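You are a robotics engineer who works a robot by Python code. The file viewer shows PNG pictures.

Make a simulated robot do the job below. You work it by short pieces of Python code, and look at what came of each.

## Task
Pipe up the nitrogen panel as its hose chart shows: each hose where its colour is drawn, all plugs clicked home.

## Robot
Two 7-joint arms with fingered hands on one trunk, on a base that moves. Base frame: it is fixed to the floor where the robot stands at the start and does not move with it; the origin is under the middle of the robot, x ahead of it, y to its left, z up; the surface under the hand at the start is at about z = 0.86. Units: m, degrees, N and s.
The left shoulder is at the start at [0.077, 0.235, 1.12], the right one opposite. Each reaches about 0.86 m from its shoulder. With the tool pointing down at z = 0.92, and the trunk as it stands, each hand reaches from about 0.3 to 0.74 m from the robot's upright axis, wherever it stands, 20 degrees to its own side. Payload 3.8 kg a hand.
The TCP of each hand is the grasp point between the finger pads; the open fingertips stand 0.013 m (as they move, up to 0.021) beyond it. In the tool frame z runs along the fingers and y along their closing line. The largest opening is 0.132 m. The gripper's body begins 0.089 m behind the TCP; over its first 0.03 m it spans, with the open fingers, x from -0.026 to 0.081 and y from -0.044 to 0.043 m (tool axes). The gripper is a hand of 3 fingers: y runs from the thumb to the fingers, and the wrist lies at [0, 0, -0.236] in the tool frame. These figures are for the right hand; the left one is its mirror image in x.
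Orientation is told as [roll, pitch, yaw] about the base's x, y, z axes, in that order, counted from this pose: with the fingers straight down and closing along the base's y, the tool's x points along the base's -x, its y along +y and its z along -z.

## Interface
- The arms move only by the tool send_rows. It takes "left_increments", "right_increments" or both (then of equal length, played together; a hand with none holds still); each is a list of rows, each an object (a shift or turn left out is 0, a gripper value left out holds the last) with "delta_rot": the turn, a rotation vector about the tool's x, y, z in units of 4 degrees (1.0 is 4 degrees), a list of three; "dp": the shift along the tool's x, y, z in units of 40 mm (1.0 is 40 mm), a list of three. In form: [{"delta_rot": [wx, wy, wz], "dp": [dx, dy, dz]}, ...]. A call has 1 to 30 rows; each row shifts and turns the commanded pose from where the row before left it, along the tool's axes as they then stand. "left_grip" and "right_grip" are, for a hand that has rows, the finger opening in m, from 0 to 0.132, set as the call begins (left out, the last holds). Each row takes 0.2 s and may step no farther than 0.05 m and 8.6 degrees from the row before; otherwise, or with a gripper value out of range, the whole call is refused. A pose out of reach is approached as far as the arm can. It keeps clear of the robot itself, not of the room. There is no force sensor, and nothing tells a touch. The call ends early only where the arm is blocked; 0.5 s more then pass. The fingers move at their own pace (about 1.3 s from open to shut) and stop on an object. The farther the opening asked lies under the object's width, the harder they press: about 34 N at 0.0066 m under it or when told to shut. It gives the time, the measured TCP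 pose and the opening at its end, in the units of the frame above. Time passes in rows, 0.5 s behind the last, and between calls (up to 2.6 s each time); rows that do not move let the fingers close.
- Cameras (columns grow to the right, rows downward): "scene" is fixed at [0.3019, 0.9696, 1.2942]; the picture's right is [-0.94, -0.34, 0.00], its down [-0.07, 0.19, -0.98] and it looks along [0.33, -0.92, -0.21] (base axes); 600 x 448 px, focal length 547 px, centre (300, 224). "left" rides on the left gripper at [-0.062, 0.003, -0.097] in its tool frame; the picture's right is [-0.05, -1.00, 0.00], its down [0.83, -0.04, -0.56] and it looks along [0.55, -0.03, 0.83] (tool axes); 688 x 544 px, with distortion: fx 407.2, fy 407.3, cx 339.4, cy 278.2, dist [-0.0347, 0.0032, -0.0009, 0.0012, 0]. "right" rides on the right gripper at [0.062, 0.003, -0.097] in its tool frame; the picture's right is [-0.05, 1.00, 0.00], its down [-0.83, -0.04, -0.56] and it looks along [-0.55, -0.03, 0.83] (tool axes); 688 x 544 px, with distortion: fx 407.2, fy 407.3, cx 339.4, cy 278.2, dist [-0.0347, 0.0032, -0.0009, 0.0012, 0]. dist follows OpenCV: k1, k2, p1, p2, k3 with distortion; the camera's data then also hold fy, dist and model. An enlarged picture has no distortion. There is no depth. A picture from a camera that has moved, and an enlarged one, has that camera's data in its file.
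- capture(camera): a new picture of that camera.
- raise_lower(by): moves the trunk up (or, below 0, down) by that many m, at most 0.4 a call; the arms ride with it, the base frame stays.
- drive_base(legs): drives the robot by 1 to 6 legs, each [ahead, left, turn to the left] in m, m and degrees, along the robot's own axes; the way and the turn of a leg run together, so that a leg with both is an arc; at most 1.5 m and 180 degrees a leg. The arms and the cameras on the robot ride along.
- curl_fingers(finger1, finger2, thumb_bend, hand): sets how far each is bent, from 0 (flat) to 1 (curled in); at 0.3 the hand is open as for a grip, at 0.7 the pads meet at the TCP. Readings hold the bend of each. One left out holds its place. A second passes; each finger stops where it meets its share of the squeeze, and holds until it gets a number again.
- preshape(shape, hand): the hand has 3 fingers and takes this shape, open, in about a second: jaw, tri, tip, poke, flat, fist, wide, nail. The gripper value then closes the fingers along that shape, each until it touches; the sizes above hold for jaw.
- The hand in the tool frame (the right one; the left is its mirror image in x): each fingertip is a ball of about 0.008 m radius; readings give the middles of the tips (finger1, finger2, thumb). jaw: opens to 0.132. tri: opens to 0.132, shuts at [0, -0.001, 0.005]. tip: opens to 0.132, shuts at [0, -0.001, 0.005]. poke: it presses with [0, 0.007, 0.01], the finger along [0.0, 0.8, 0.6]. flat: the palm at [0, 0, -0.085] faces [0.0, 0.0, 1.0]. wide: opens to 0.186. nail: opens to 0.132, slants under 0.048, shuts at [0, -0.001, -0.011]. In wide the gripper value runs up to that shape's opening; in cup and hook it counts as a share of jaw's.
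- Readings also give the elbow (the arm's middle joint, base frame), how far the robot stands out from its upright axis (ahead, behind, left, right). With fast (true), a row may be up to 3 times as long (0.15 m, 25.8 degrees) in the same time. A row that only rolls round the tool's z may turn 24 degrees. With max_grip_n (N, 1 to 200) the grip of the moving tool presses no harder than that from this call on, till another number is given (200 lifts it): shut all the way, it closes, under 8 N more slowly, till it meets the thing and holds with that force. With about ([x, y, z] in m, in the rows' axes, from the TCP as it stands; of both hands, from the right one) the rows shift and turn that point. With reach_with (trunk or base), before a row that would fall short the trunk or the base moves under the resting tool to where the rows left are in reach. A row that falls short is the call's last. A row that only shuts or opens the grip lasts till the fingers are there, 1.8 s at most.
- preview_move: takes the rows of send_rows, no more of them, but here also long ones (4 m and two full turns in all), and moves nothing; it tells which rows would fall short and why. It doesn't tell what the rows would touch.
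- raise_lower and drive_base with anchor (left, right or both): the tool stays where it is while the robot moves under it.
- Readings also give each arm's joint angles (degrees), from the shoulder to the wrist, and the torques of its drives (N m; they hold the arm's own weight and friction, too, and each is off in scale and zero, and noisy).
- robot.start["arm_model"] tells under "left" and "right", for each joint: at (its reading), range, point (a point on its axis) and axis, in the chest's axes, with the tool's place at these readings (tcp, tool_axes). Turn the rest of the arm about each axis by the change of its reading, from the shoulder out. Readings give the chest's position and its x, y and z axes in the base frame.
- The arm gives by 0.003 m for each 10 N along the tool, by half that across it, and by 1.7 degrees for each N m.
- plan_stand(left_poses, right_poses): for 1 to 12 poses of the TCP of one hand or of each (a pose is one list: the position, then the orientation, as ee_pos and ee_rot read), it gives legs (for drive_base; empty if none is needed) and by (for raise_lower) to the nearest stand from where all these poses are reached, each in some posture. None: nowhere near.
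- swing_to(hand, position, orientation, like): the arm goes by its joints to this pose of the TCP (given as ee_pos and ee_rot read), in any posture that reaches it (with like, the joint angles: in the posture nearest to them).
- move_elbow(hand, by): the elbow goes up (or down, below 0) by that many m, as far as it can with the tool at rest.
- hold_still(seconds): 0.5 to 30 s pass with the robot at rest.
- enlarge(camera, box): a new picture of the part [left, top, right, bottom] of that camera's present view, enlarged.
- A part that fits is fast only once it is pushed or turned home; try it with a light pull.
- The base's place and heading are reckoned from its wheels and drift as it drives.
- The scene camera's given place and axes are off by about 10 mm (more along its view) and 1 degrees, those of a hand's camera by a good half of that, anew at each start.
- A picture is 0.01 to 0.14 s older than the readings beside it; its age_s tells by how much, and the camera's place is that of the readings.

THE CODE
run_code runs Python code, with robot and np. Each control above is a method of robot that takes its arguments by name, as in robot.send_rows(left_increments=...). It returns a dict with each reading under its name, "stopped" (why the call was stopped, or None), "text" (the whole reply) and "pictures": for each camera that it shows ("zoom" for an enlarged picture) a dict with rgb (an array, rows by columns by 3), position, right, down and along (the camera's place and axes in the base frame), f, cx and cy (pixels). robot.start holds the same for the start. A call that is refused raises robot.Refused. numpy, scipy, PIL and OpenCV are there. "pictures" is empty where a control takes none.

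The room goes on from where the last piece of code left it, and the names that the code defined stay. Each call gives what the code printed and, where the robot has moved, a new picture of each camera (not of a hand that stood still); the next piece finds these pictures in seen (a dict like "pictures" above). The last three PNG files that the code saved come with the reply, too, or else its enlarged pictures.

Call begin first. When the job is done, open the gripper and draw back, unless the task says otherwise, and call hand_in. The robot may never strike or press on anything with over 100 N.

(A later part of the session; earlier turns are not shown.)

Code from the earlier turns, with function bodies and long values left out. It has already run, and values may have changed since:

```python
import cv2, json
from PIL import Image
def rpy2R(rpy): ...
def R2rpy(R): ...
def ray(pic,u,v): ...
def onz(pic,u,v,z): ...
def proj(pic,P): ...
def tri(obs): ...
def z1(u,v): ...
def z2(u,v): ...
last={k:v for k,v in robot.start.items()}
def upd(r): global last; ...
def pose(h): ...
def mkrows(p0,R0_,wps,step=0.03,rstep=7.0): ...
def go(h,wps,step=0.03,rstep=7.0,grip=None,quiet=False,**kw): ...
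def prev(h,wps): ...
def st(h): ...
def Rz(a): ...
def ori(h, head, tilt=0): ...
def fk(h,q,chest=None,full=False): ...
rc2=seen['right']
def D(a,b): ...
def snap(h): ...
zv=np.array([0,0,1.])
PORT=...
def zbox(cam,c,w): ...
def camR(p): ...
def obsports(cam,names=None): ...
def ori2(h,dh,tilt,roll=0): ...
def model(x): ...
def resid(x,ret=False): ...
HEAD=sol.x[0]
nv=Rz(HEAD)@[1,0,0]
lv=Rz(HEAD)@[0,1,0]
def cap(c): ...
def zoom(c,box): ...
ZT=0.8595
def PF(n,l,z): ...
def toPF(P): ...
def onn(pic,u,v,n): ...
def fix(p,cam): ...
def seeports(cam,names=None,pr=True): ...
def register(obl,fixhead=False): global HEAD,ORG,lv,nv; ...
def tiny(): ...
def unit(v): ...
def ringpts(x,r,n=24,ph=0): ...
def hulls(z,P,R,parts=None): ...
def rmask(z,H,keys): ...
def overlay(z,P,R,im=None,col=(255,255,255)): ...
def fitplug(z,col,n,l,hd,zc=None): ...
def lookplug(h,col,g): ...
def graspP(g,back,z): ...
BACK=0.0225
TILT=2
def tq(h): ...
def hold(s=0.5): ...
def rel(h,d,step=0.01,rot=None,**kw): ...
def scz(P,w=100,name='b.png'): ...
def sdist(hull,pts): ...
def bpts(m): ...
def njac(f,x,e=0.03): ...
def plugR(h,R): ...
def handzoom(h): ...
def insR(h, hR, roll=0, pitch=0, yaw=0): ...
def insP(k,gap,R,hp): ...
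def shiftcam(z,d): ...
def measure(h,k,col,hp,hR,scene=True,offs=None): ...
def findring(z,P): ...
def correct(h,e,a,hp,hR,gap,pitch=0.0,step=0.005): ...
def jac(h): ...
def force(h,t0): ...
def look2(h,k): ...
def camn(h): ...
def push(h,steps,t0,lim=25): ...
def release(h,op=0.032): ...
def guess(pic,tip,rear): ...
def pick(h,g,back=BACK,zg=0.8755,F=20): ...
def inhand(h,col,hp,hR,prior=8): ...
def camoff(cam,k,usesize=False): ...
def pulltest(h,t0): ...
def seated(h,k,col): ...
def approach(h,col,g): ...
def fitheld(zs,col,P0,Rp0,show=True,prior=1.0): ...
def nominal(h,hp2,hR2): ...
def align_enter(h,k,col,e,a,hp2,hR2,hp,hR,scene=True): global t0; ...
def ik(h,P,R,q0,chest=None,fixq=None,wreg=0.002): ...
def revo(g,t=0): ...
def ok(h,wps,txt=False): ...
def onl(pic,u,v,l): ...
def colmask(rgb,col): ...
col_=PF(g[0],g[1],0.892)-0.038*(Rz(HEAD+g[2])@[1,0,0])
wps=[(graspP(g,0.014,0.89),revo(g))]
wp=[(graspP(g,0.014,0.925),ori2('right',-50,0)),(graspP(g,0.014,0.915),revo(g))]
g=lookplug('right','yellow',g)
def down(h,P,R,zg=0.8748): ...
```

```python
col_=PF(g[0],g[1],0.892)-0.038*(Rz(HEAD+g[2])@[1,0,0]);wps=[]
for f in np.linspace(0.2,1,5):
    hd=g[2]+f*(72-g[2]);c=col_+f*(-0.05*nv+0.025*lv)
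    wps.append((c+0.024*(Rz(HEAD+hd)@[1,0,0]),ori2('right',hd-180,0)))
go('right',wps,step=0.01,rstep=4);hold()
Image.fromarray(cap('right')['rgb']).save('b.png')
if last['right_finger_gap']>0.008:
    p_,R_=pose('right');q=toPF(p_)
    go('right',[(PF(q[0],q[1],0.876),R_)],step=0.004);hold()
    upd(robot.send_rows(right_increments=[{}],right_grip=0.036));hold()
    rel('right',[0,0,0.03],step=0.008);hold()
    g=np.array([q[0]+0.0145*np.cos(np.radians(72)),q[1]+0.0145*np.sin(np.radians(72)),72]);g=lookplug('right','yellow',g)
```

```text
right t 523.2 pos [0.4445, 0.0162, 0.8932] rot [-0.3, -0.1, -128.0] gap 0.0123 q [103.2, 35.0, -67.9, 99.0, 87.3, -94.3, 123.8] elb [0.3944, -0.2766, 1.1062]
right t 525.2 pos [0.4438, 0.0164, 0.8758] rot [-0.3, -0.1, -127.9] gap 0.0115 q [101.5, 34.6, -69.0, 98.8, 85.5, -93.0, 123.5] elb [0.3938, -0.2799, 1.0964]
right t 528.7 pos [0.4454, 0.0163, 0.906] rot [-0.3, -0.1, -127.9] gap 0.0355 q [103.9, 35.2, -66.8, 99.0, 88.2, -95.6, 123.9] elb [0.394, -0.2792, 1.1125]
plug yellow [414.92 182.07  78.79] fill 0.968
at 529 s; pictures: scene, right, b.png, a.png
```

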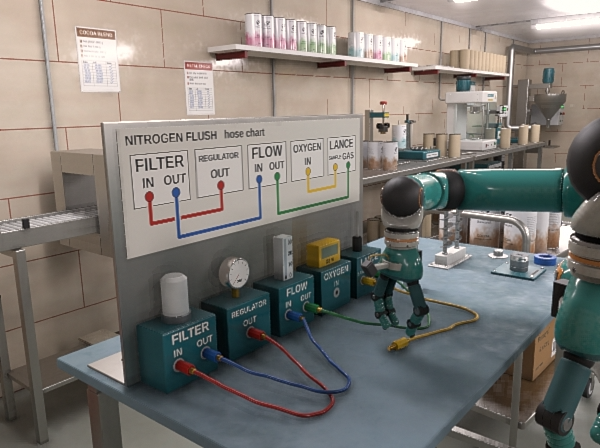

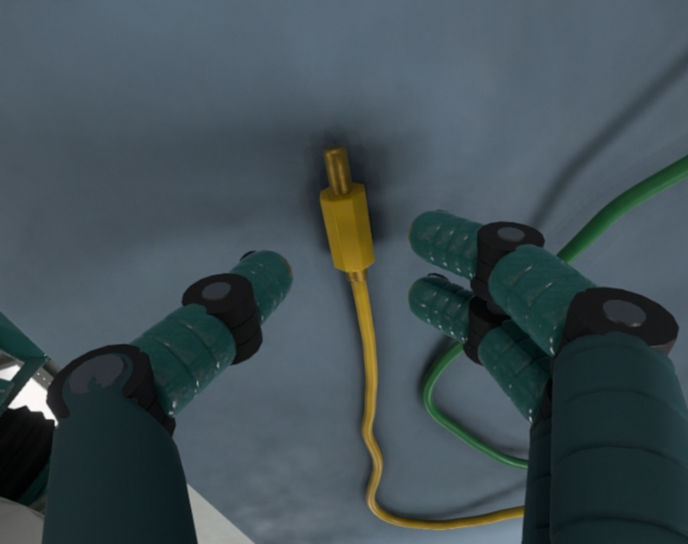

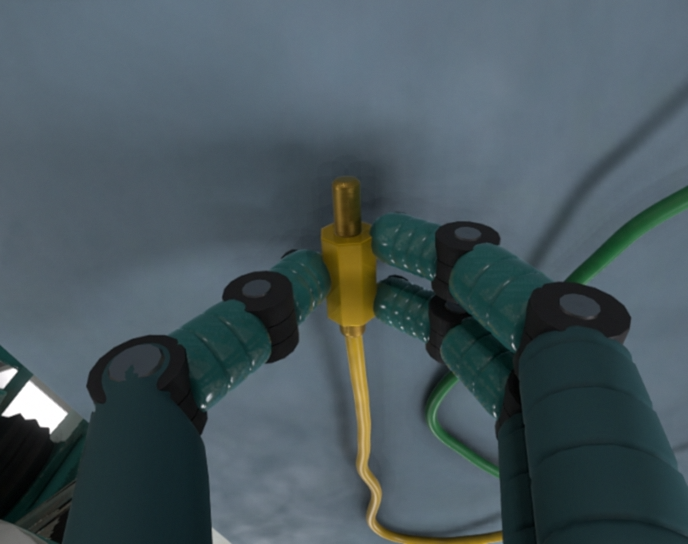

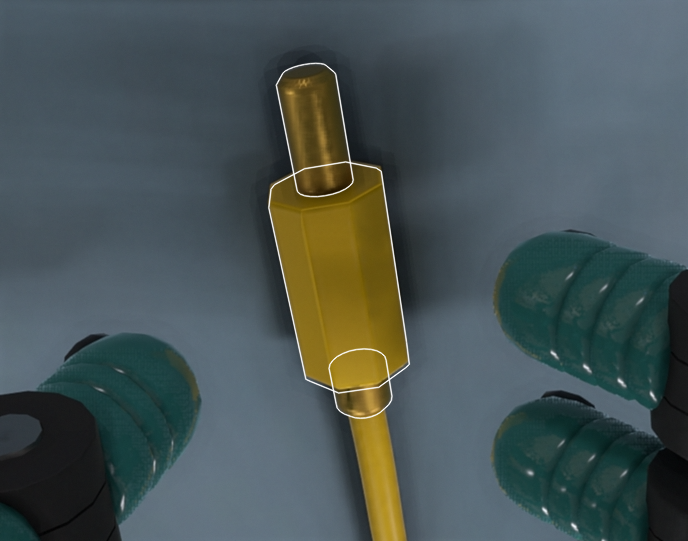

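```python
wp=[(PF(0.41,0.165,0.95),ori2('right',-95,0)),(PF(0.41,0.16,0.95),ori2('right',0,0)),(graspP(g,BACK,0.925),ori2('right',g[2],TILT))]
if ok('right',wp,True): go('right',wp,step=0.015);hold()
g=lookplug('right','yellow',g)
g=approach('right','yellow',g)
down('right',graspP(g,BACK,0.875),ori2('right',g[2],TILT))
zpre=handzoom('right')
upd(robot.send_rows(right_increments=[{}],right_grip=0.0,max_grip_n=20));hold();print(last['right_finger_gap'],last['right_fingertips'])
p_,R_=pose('right');hp=R_.T@(PF(g[0],g[1],ZT+0.008)-p_);hR=R_.T@Rz(HEAD+g[2]);print(hp,hR[:,0])
rel('right',[0,0,0.03],step=0.008);hold()
hp2,hR2=inhand('right','yellow',hp,hR,prior=4)
Image.fromarray(np.hstack([zpre['rgb'],handzoom('right')['rgb']])).save('b.png')
```

```text
every row is in reach
right t 535.4 pos [0.4403, 0.0095, 0.9229] rot [-0.3, -2.4, 58.8] gap 0.0355 q [104.1, 37.5, -64.2, 103.1, 88.3, -96.3, -61.1] elb [0.3941, -0.2903, 1.1199]
plug yellow [414.24 181.02  78.72] fill 0.983
plug yellow [414.09 179.5   78.7 ] fill 0.981
z 0.8745 0.874 [ 0.3 -0.9 -3.6]
[0.4082 0.1567 0.8745] [0.4097 0.1574 0.875 ]
0.0113 [[0.0118, 0.0135, 0.004], [-0.0117, 0.0143, 0.0063], [0.0, -0.0148, 0.0035]]
[-0.0241  0.001   0.0086] [-0.9994  0.0087  0.0349]
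right t 542.1 pos [0.4393, 0.009, 0.9043] rot [0.2, -1.9, 58.2] gap 0.0131 q [101.9, 37.2, -65.0, 103.4, 86.5, -95.4, -60.6] elb [0.3925, -0.2932, 1.1042]
held fit [ 1.96  0.23 -0.64 -6.76  1.47  0.08] inliers 229 / 407
in tool [-0.0261  0.0012  0.0094] [-0.9981  0.0087  0.0605]
at 543 s; pictures: scene, right, a.png, b.png
```

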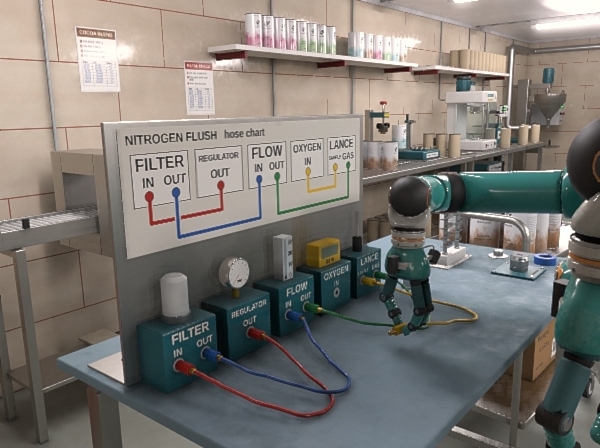

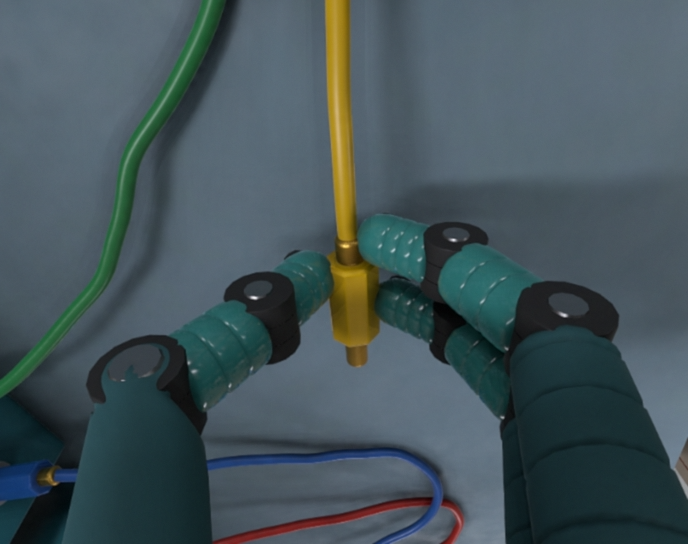

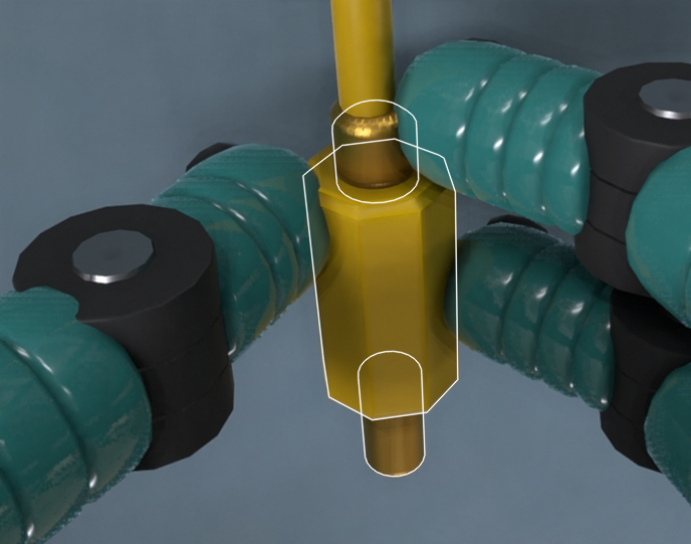

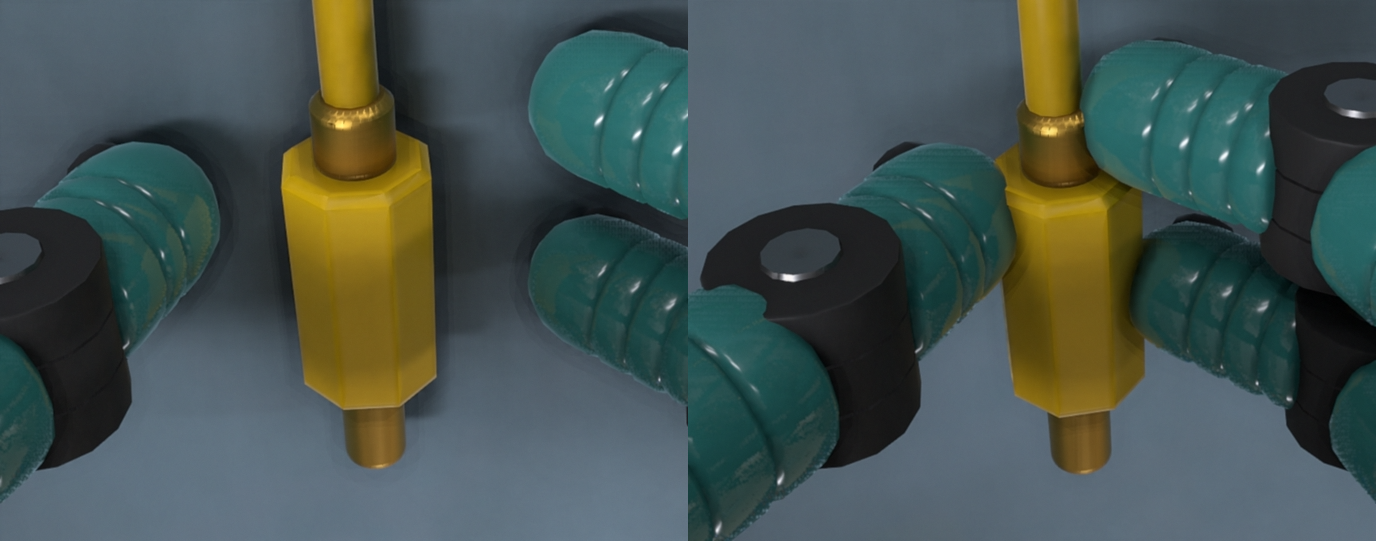

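```python
hp=np.array([-0.025,0.0012,0.0078])
Ry=insR('right',hR,pitch=0.3,yaw=25)
Pt=PORT['OI']-0.025*nv-Ry@(hp+0.016*hR[:,0])
wp=[(PF(0.44,0.13,0.94),ori2('right',60,0)),(PF(0.51,0.075,0.94),Ry),(Pt+0.012*zv,Ry),(Pt,Ry)]
if ok('right',wp,True):
    go('right',wp,step=0.01,rstep=3);hold()
    e,a,hp2,hR2=measure('right','OI','yellow',hp,hR)
```

```text
every row is in reach
right t 548.4 pos [0.5432, -0.1382, 0.9055] rot [-0.2, -2.2, 4.6] gap 0.0131 q [97.4, 53.7, -63.2, 93.0, 86.2, -94.1, -34.2] elb [0.3634, -0.3813, 1.1151]
right OI size-based err mm [ 0.5  1.5 -0.9] on face [-0.   1.2 -0.5]
held fit [ 0.28 -0.54  0.67 -7.39  2.49  0.41] inliers 257 / 769
tip-port mm (n,l,z) [-25.15  -2.97  -0.22] yaw 24.5 pitch -2.2 dh [-1.  -1.2  0.9]
in tool [-0.0253  0.0007  0.0071] [-0.9968  0.0131  0.0786]
at 549 s; pictures: scene, right, a.png
```

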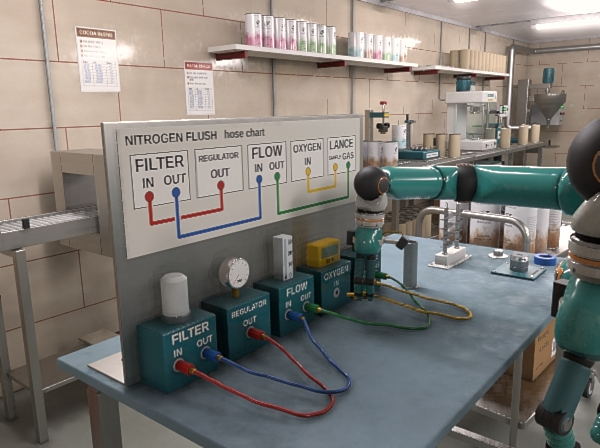

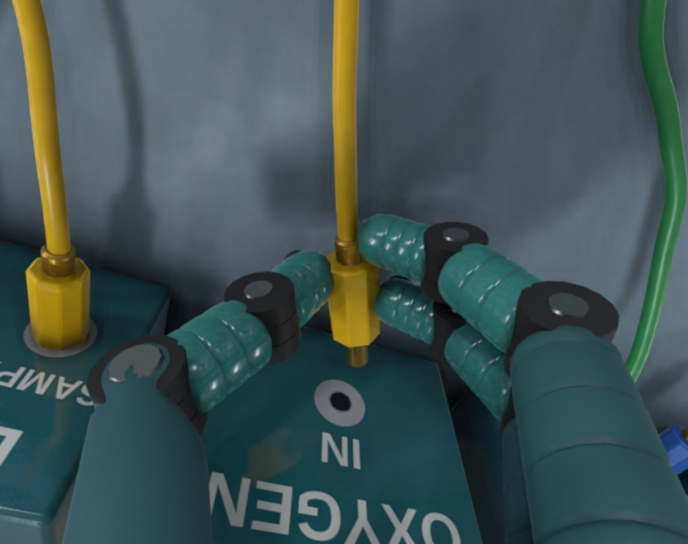

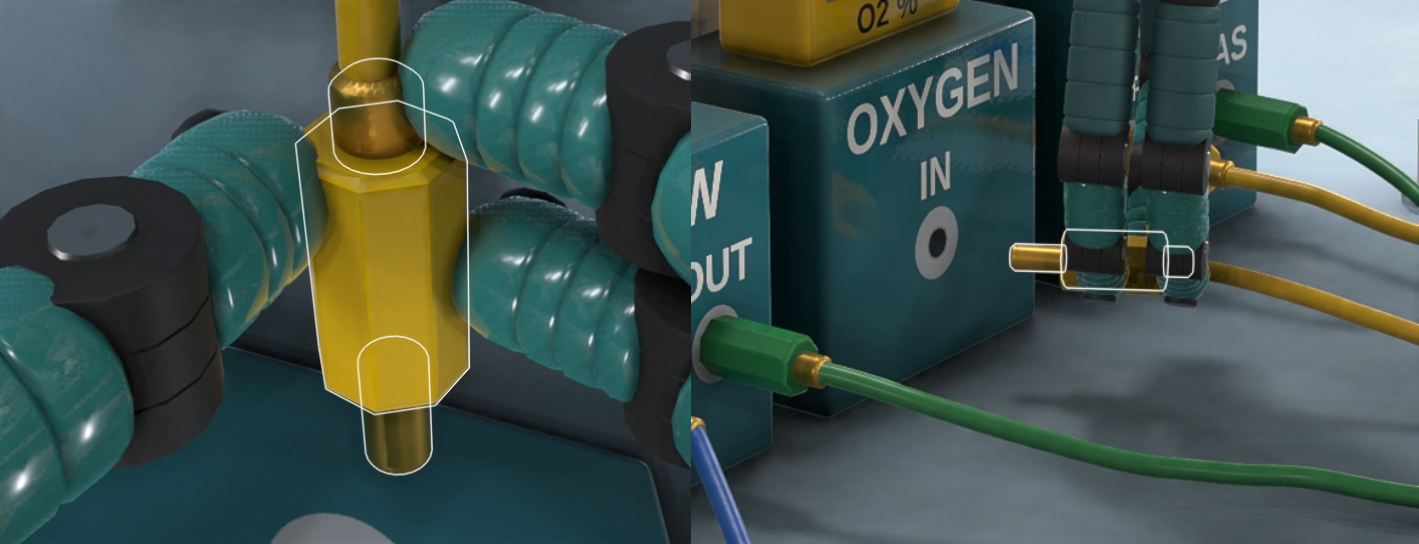

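```python
a0=unit(a*np.array([1,1,0])-0.008*zv)
correct('right',e,a0,hp2,hR2,0.018);hold()
rel('right',[0.013,0,0],step=0.004);hold()
hpK=hp2.copy()
e,a,hp3,hR3=measure('right','OI','yellow',hpK,hR2,scene=False)
```

```text
right t 551.8 pos [0.5522, -0.1204, 0.9054] rot [-0.4, -2.7, -19.9] gap 0.0131 q [98.6, 49.4, -63.2, 89.3, 84.4, -95.9, -9.2] elb [0.3726, -0.3621, 1.1131]
right t 553.4 pos [0.5635, -0.1252, 0.906] rot [-0.4, -2.7, -19.9] gap 0.0131 q [99.0, 48.8, -63.2, 86.0, 84.1, -95.8, -11.9] elb [0.3734, -0.3572, 1.1138]
right OI size-based err mm [ 0.7  1.9 -0.8] on face [ 0.   1.9 -0.2]
held fit [ 13.27   2.33  -8.82 -13.04 -20.14  -3.01] inliers 204 / 529
tip-port mm (n,l,z) [ 5.94  0.78 -2.95] yaw 2.8 pitch 18.1 dh [-1.3 -1.5  0.8]
in tool [-0.0378  0.002   0.0172] [-0.9615  0.0451 -0.271 ]
at 554 s; pictures: scene, right, a.png
```

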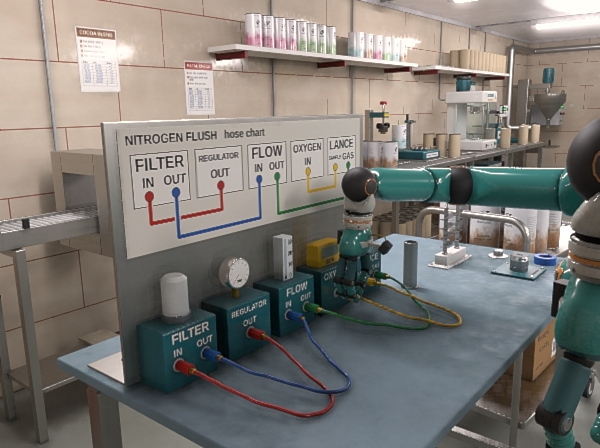

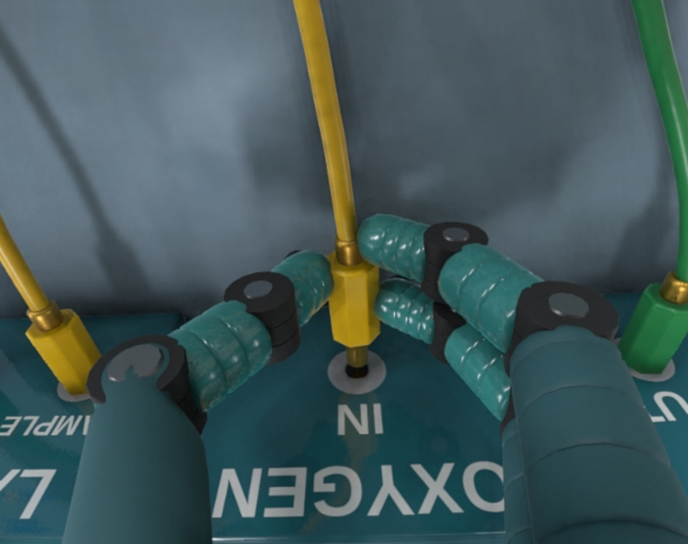

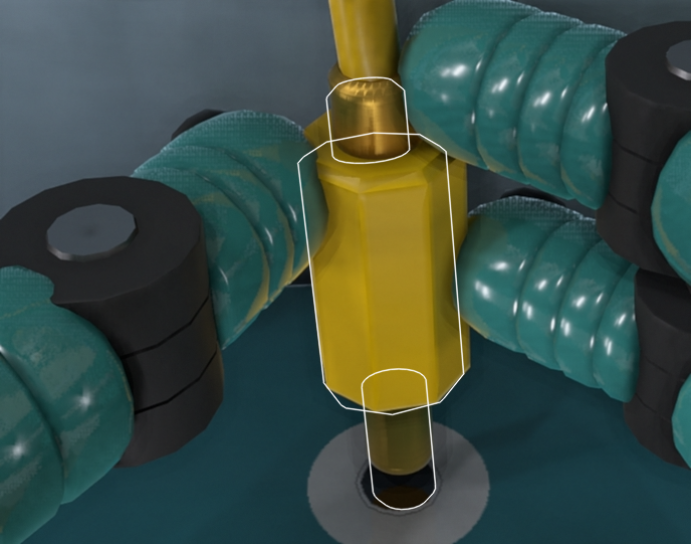

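```python
rel('right',[0.001,-0.0002,-0.0004],step=0.002,quiet=True);t0=tq('right')
push('right',[0.002]*2+[0.0015]*3,t0,3.5)
look2('right','OI');tiny()
```

```text
0.002 [0.5765 0.0735 0.9047] [0.5002 0.0745 1.0021] [-0.   0.2 -0.1] 0.0131
0.002 [0.5786 0.0737 0.904 ] [0.5024 0.0757 1.0036] [ 0.2  0.1 -0.2] 0.0131
0.0015 [0.5795 0.0747 0.9049] [0.5036 0.0764 1.0024] [ 0.1  0.2 -0.1] 0.0131
0.0015 [0.5799 0.0743 0.9055] [0.5048 0.0755 1.002 ] [ 0.3  0.  -0.1] 0.0131
0.0015 [0.5833 0.0736 0.9052] [0.5069 0.0754 1.0013] [ 1.9 -1.4 -0.9] 0.0132
at 557 s; pictures: scene, right, b.png, a.png
```

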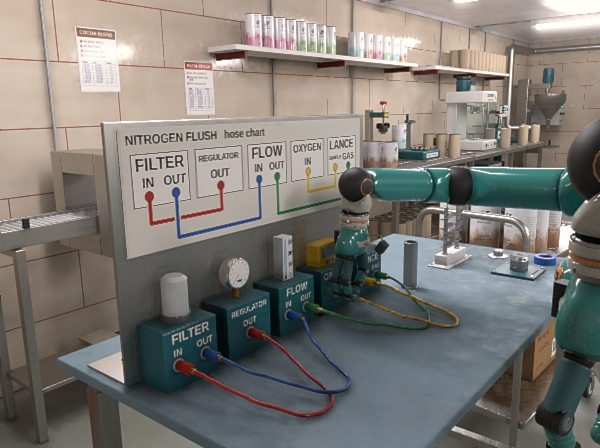

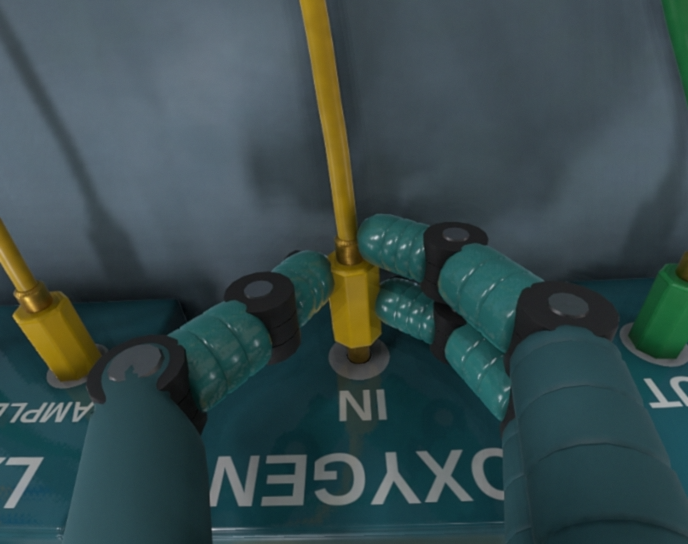

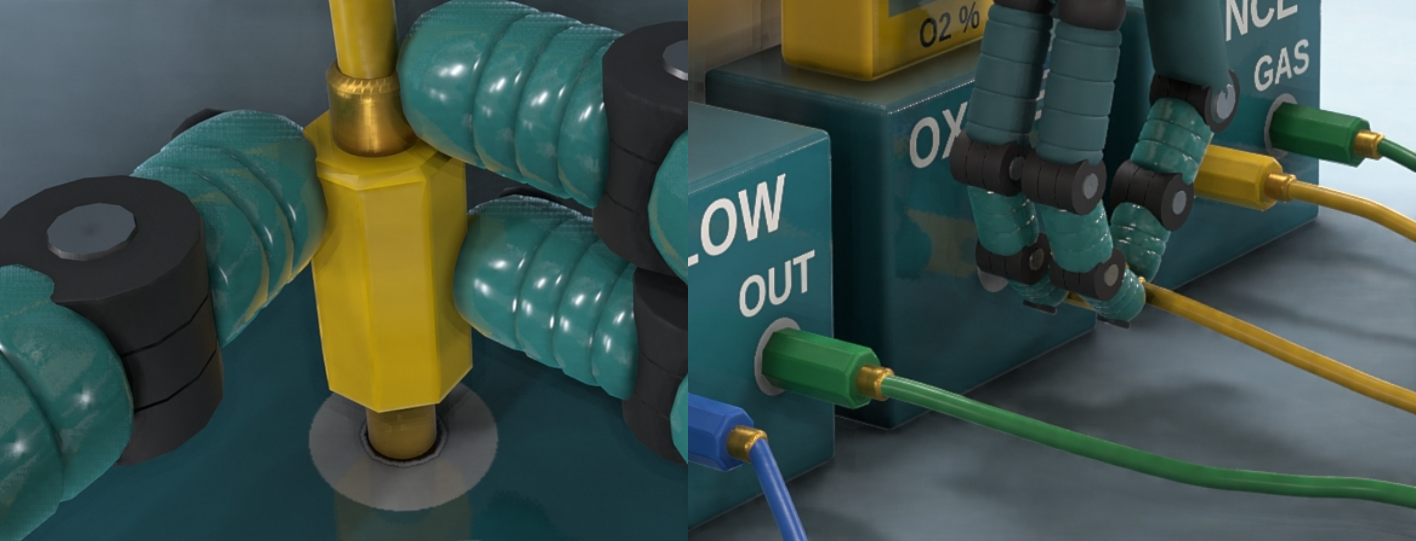

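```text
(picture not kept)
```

```python
push('right',[0.002]*4,t0,9)
pO=cap('right')
print('O2 front',toPF(onz(fix(rc2,'right'),383,342,0.9595)))
Image.fromarray(zoom('scene',[295,195,415,285])['rgb']).save('a.png')
```

```text
0.002 [0.5831 0.0736 0.9034] [0.509  0.0751 1.0015] [ 4.1 -1.3 -0.5] 0.0132
0.002 [0.5862 0.0736 0.9051] [0.5104 0.0752 1.0015] [ 3.4 -0.5 -0. ] 0.0132
0.002 [0.5871 0.0748 0.9052] [0.5134 0.0753 1.0025] [ 4.1 -1.   0.1] 0.0132
0.002 [0.5876 0.0748 0.9054] [0.5124 0.0758 1.0017] [ 5.5 -0.7 -0.4] 0.0132
O2 front [0.6327 0.0733 0.9595]
at 559 s; pictures: scene, right, a.png
```

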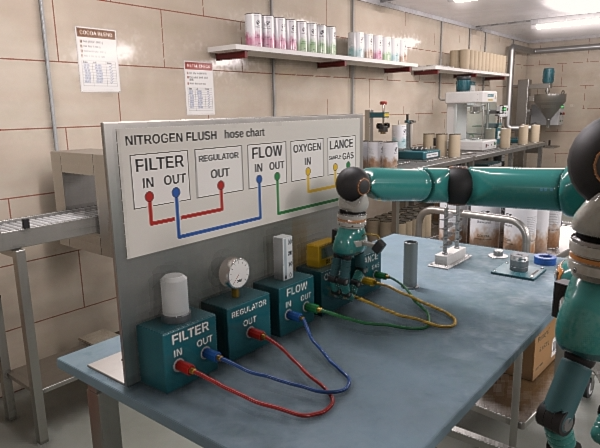

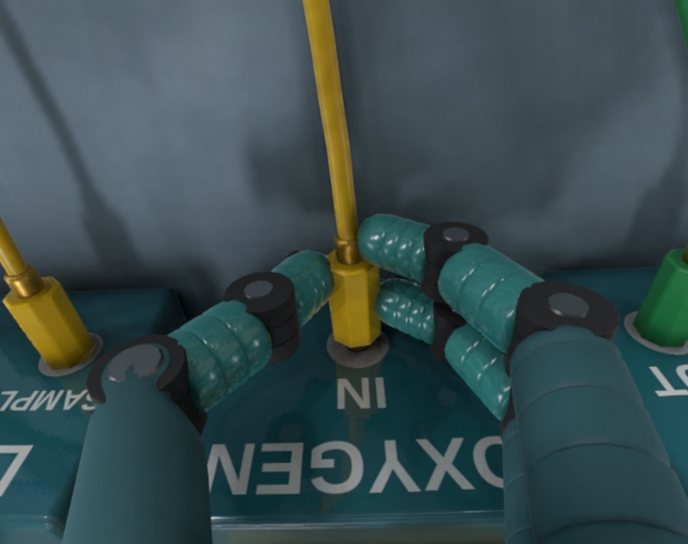

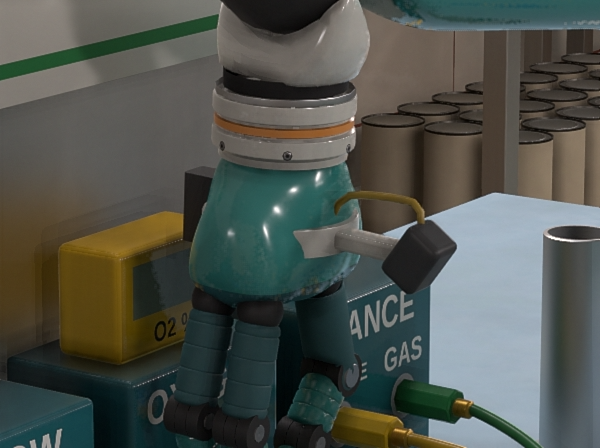

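```python
z=zoom('scene',[300,215,360,260]);Image.fromarray(z['rgb']).save('a.png')
zz=zoom('scene',[295,195,415,285])
for l in (0.06,0.075,0.09): print('block front top/bottom',toPF(onl(zz,184,172,l)),toPF(onl(zz,183,240,l)))
print('meter top front-left',toPF(onn(zz,122,262,0.6327)),'bottom',toPF(onn(zz,122,366,0.6327)))
```

```text
block front top/bottom [0.641  0.06   1.0359] [0.6416 0.06   1.0051]
block front top/bottom [0.6303 0.075  1.04  ] [0.6309 0.075  1.0096]
block front top/bottom [0.6196 0.09   1.0441] [0.6202 0.09   1.0142]
meter top front-left [0.6327 0.1169 1.0082] bottom [0.6327 0.1174 0.9626]
at 559 s; pictures: a.png
```

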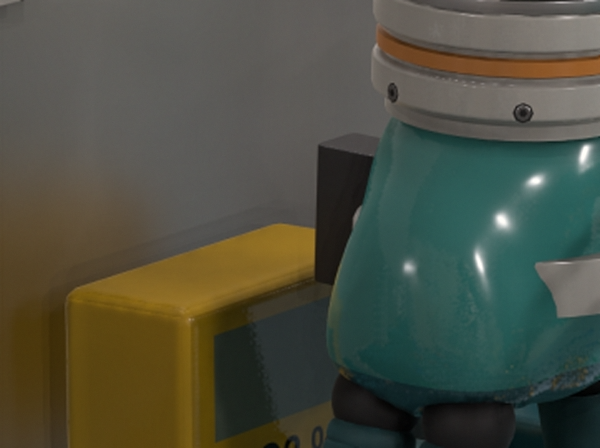

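```python
push('right',[0.0015]*11,t0,16.5)
look2('right','OI');Image.fromarray(zoom('scene',[300,215,360,260])['rgb']).save('a.png')
```

```text
0.0015 [0.5897 0.0742 0.9047] [0.5141 0.0756 1.0023] [ 8.1 -0.4 -0.2] 0.0132
0.0015 [0.5902 0.0742 0.9048] [0.5149 0.0759 1.0019] [ 9.7  0.1 -0.7] 0.0132
0.0015 [0.5896 0.0737 0.9048] [0.5162 0.0758 1.0021] [11.9 -0.2 -1. ] 0.0132
0.0015 [0.5901 0.0737 0.9049] [0.5168 0.0757 1.0023] [13.   0.7 -0.9] 0.0132
0.0015 [0.5937 0.075  0.9058] [0.5191 0.0749 1.0031] [10.8  0.2 -0.8] 0.0132
0.0015 [0.5947 0.0736 0.9064] [0.5206 0.075  1.0026] [12.3 -0.1 -0.6] 0.0132
0.0015 [0.5949 0.0737 0.9065] [0.5208 0.0749 1.0028] [14.7 -0.7 -0.8] 0.0132
0.0015 [0.5951 0.0738 0.9066] [0.52   0.0756 1.0042] [17.8 -0.4 -2.8] 0.0132
at 563 s; pictures: scene, right, b.png, a.png
```

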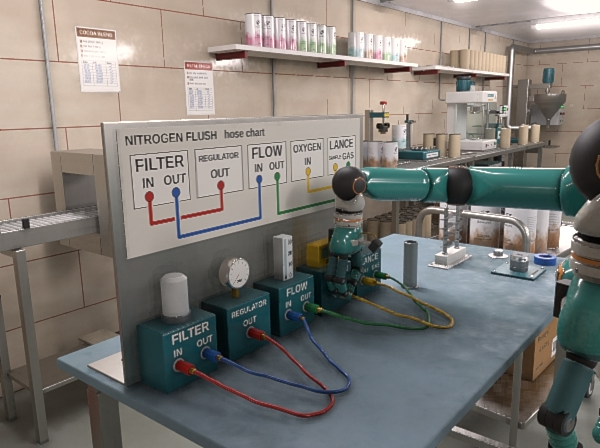

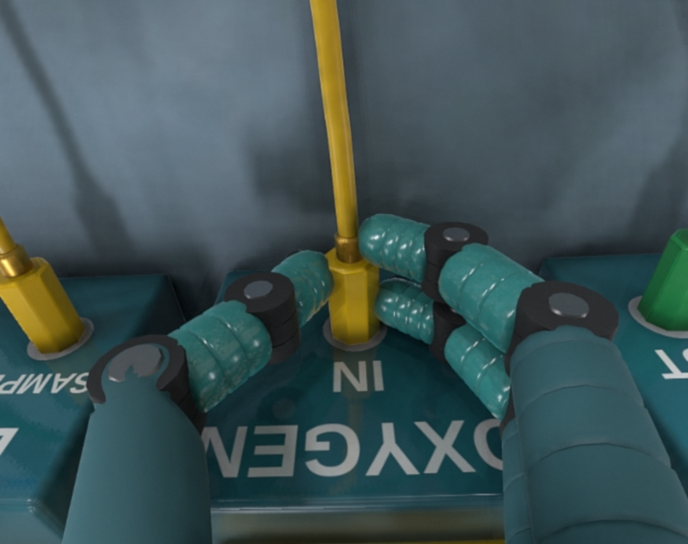

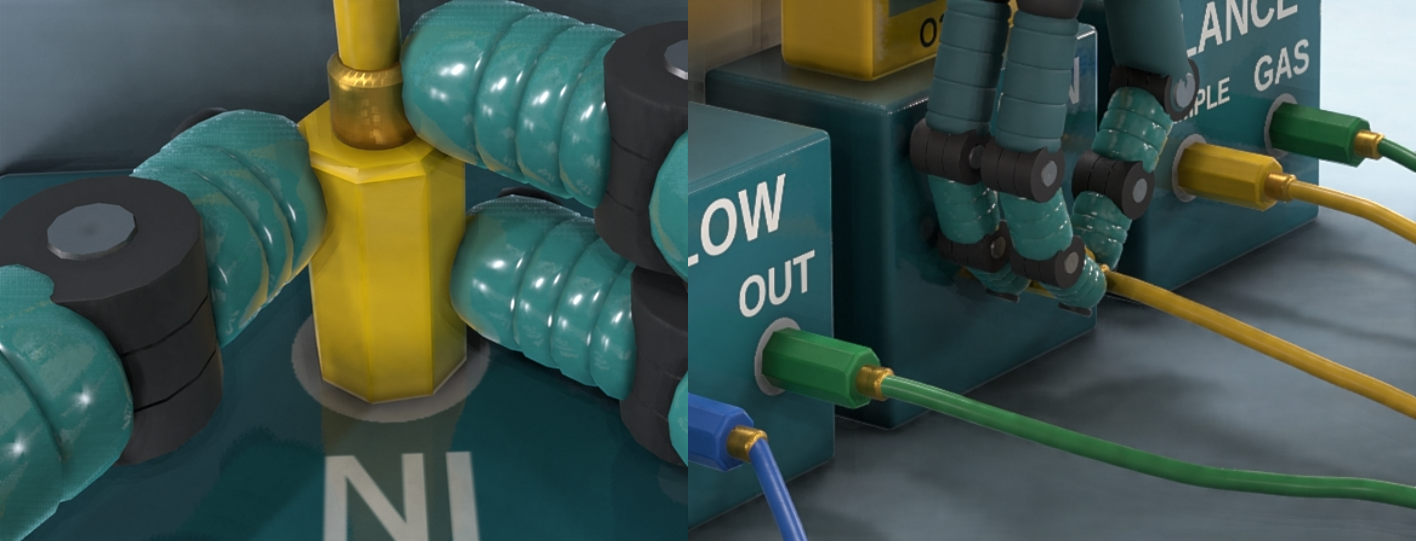

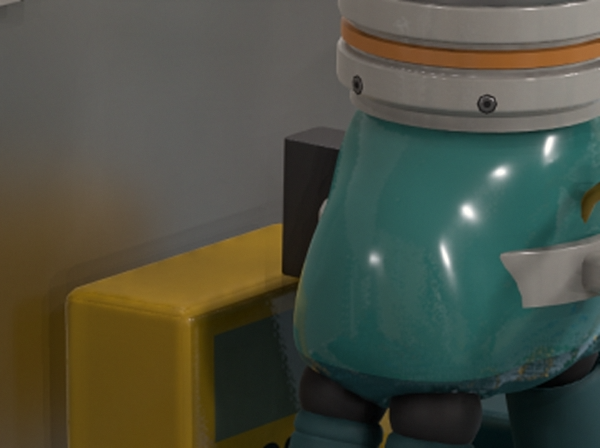

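```python
pulltest('right',t0)
release('right',0.032)
rel('right',[-0.02,0,0.02],step=0.015);hold()
seated('right','OI','yellow')
wp=[(PF(0.45,0.05,1.04),ori2('right',0,5)),(PF(0.40,0.0,1.12),ori2('right',15,10))]
if ok('right',wp,True): go('right',wp,grip=0.132)
upd(robot.send_rows(left_increments=[{}],left_grip=0.132));hold(3)
Image.fromarray(np.hstack([zoom('scene',[130,290,310,424])['rgb'],zoom('scene',[270,225,450,359])['rgb']])).save('b.png')
s0=robot.start['pictures']['scene']['rgb'];s1=cap('scene')['rgb']
Image.fromarray(np.hstack([cv2.resize(s[190:310,380:570],None,fx=4,fy=4) for s in (s0,s1)])).save('c.png')
```

```text
pull [-5.1 -3.6 -0.8] moved mm -1.8
neutral [-1.2 -1.7  0.2]
right t 569.7 pos [0.5628, -0.1247, 0.9518] rot [-0.3, -2.7, -19.9] gap 0.0323 q [103.5, 50.0, -61.9, 85.8, 87.6, -99.6, -11.7] elb [0.3761, -0.354, 1.1364]
right t 571.0 pos [0.5432, -0.1173, 0.9717] rot [-0.2, -2.8, -19.9] gap 0.0323 q [104.8, 50.8, -60.6, 90.0, 89.5, -101.8, -7.8] elb [0.3741, -0.3575, 1.1464]
right OI size-based err mm [0.5 0.7 0. ] on face [0.  0.7 0.7]
held fit [ 0.42  0.03  0.48 -2.54 -1.78  2.71] inliers 161 / 515
seat offset mm [0.4 0.  0.5]
every row is in reach
right t 573.8 pos [0.3761, -0.1384, 1.1176] rot [0.2, -10.2, -5.2] gap 0.13 q [124.0, 68.9, -56.4, 122.2, 114.7, -104.9, 1.9] elb [0.3084, -0.4195, 1.2591]
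at 578 s; pictures: scene, right, left, a.png, b.png, c.png
```

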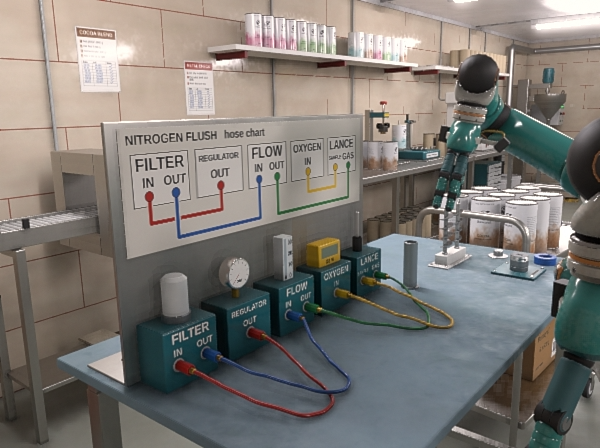

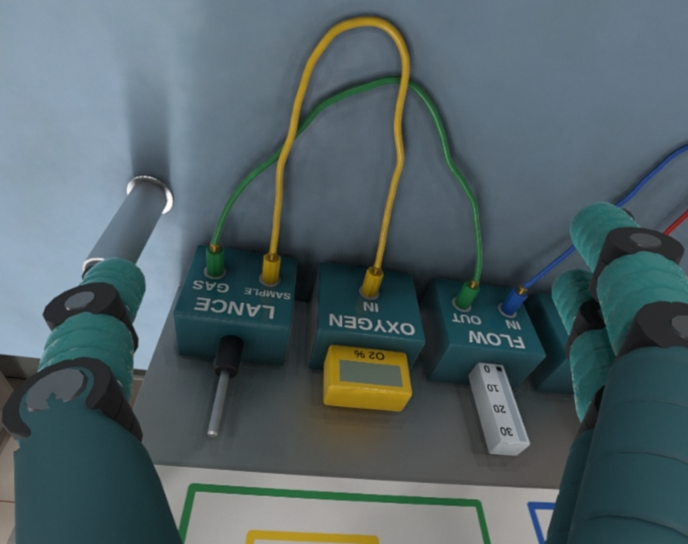

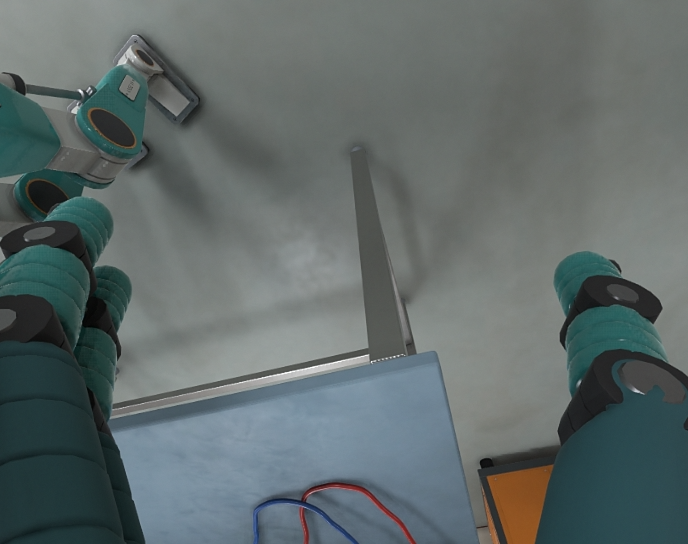

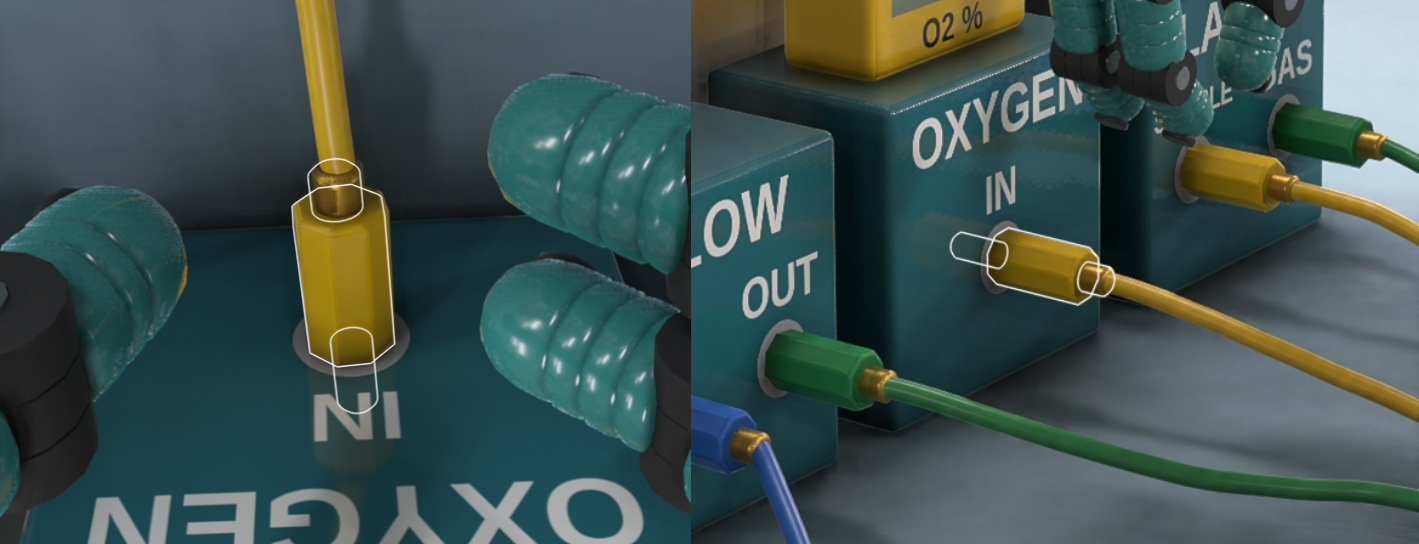

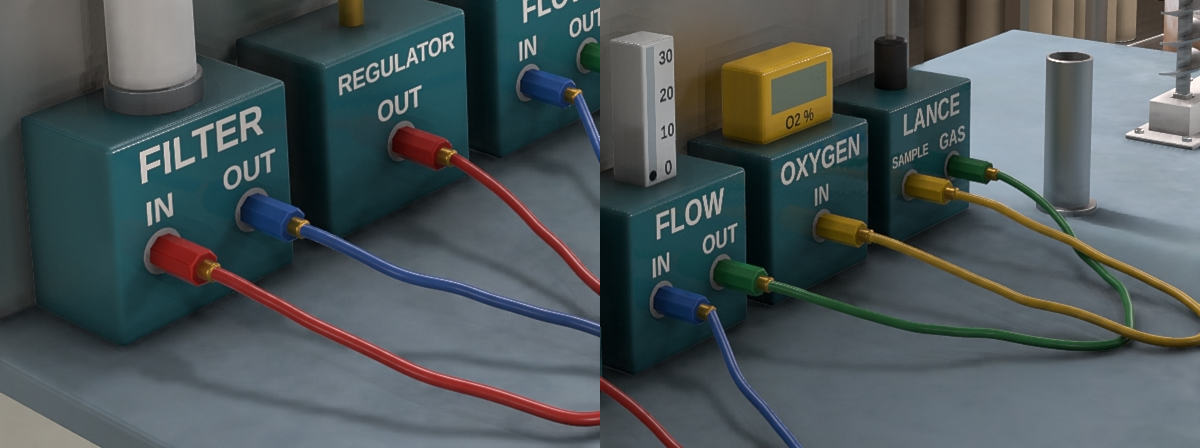

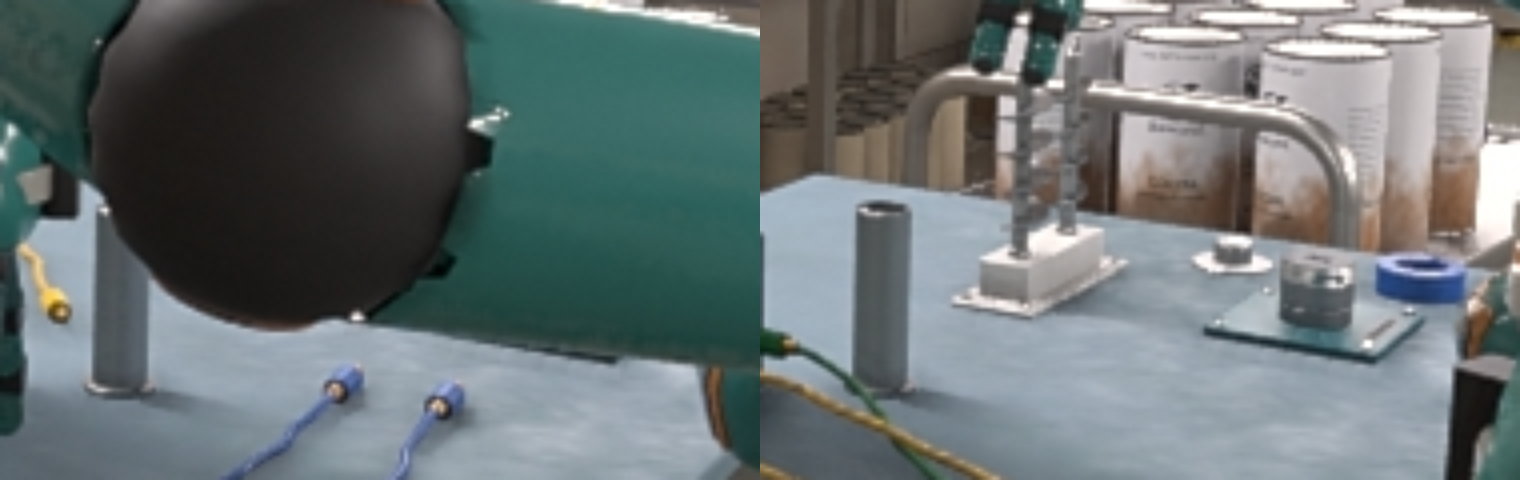

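Request:
hand_in()

```text
Handed in.
```

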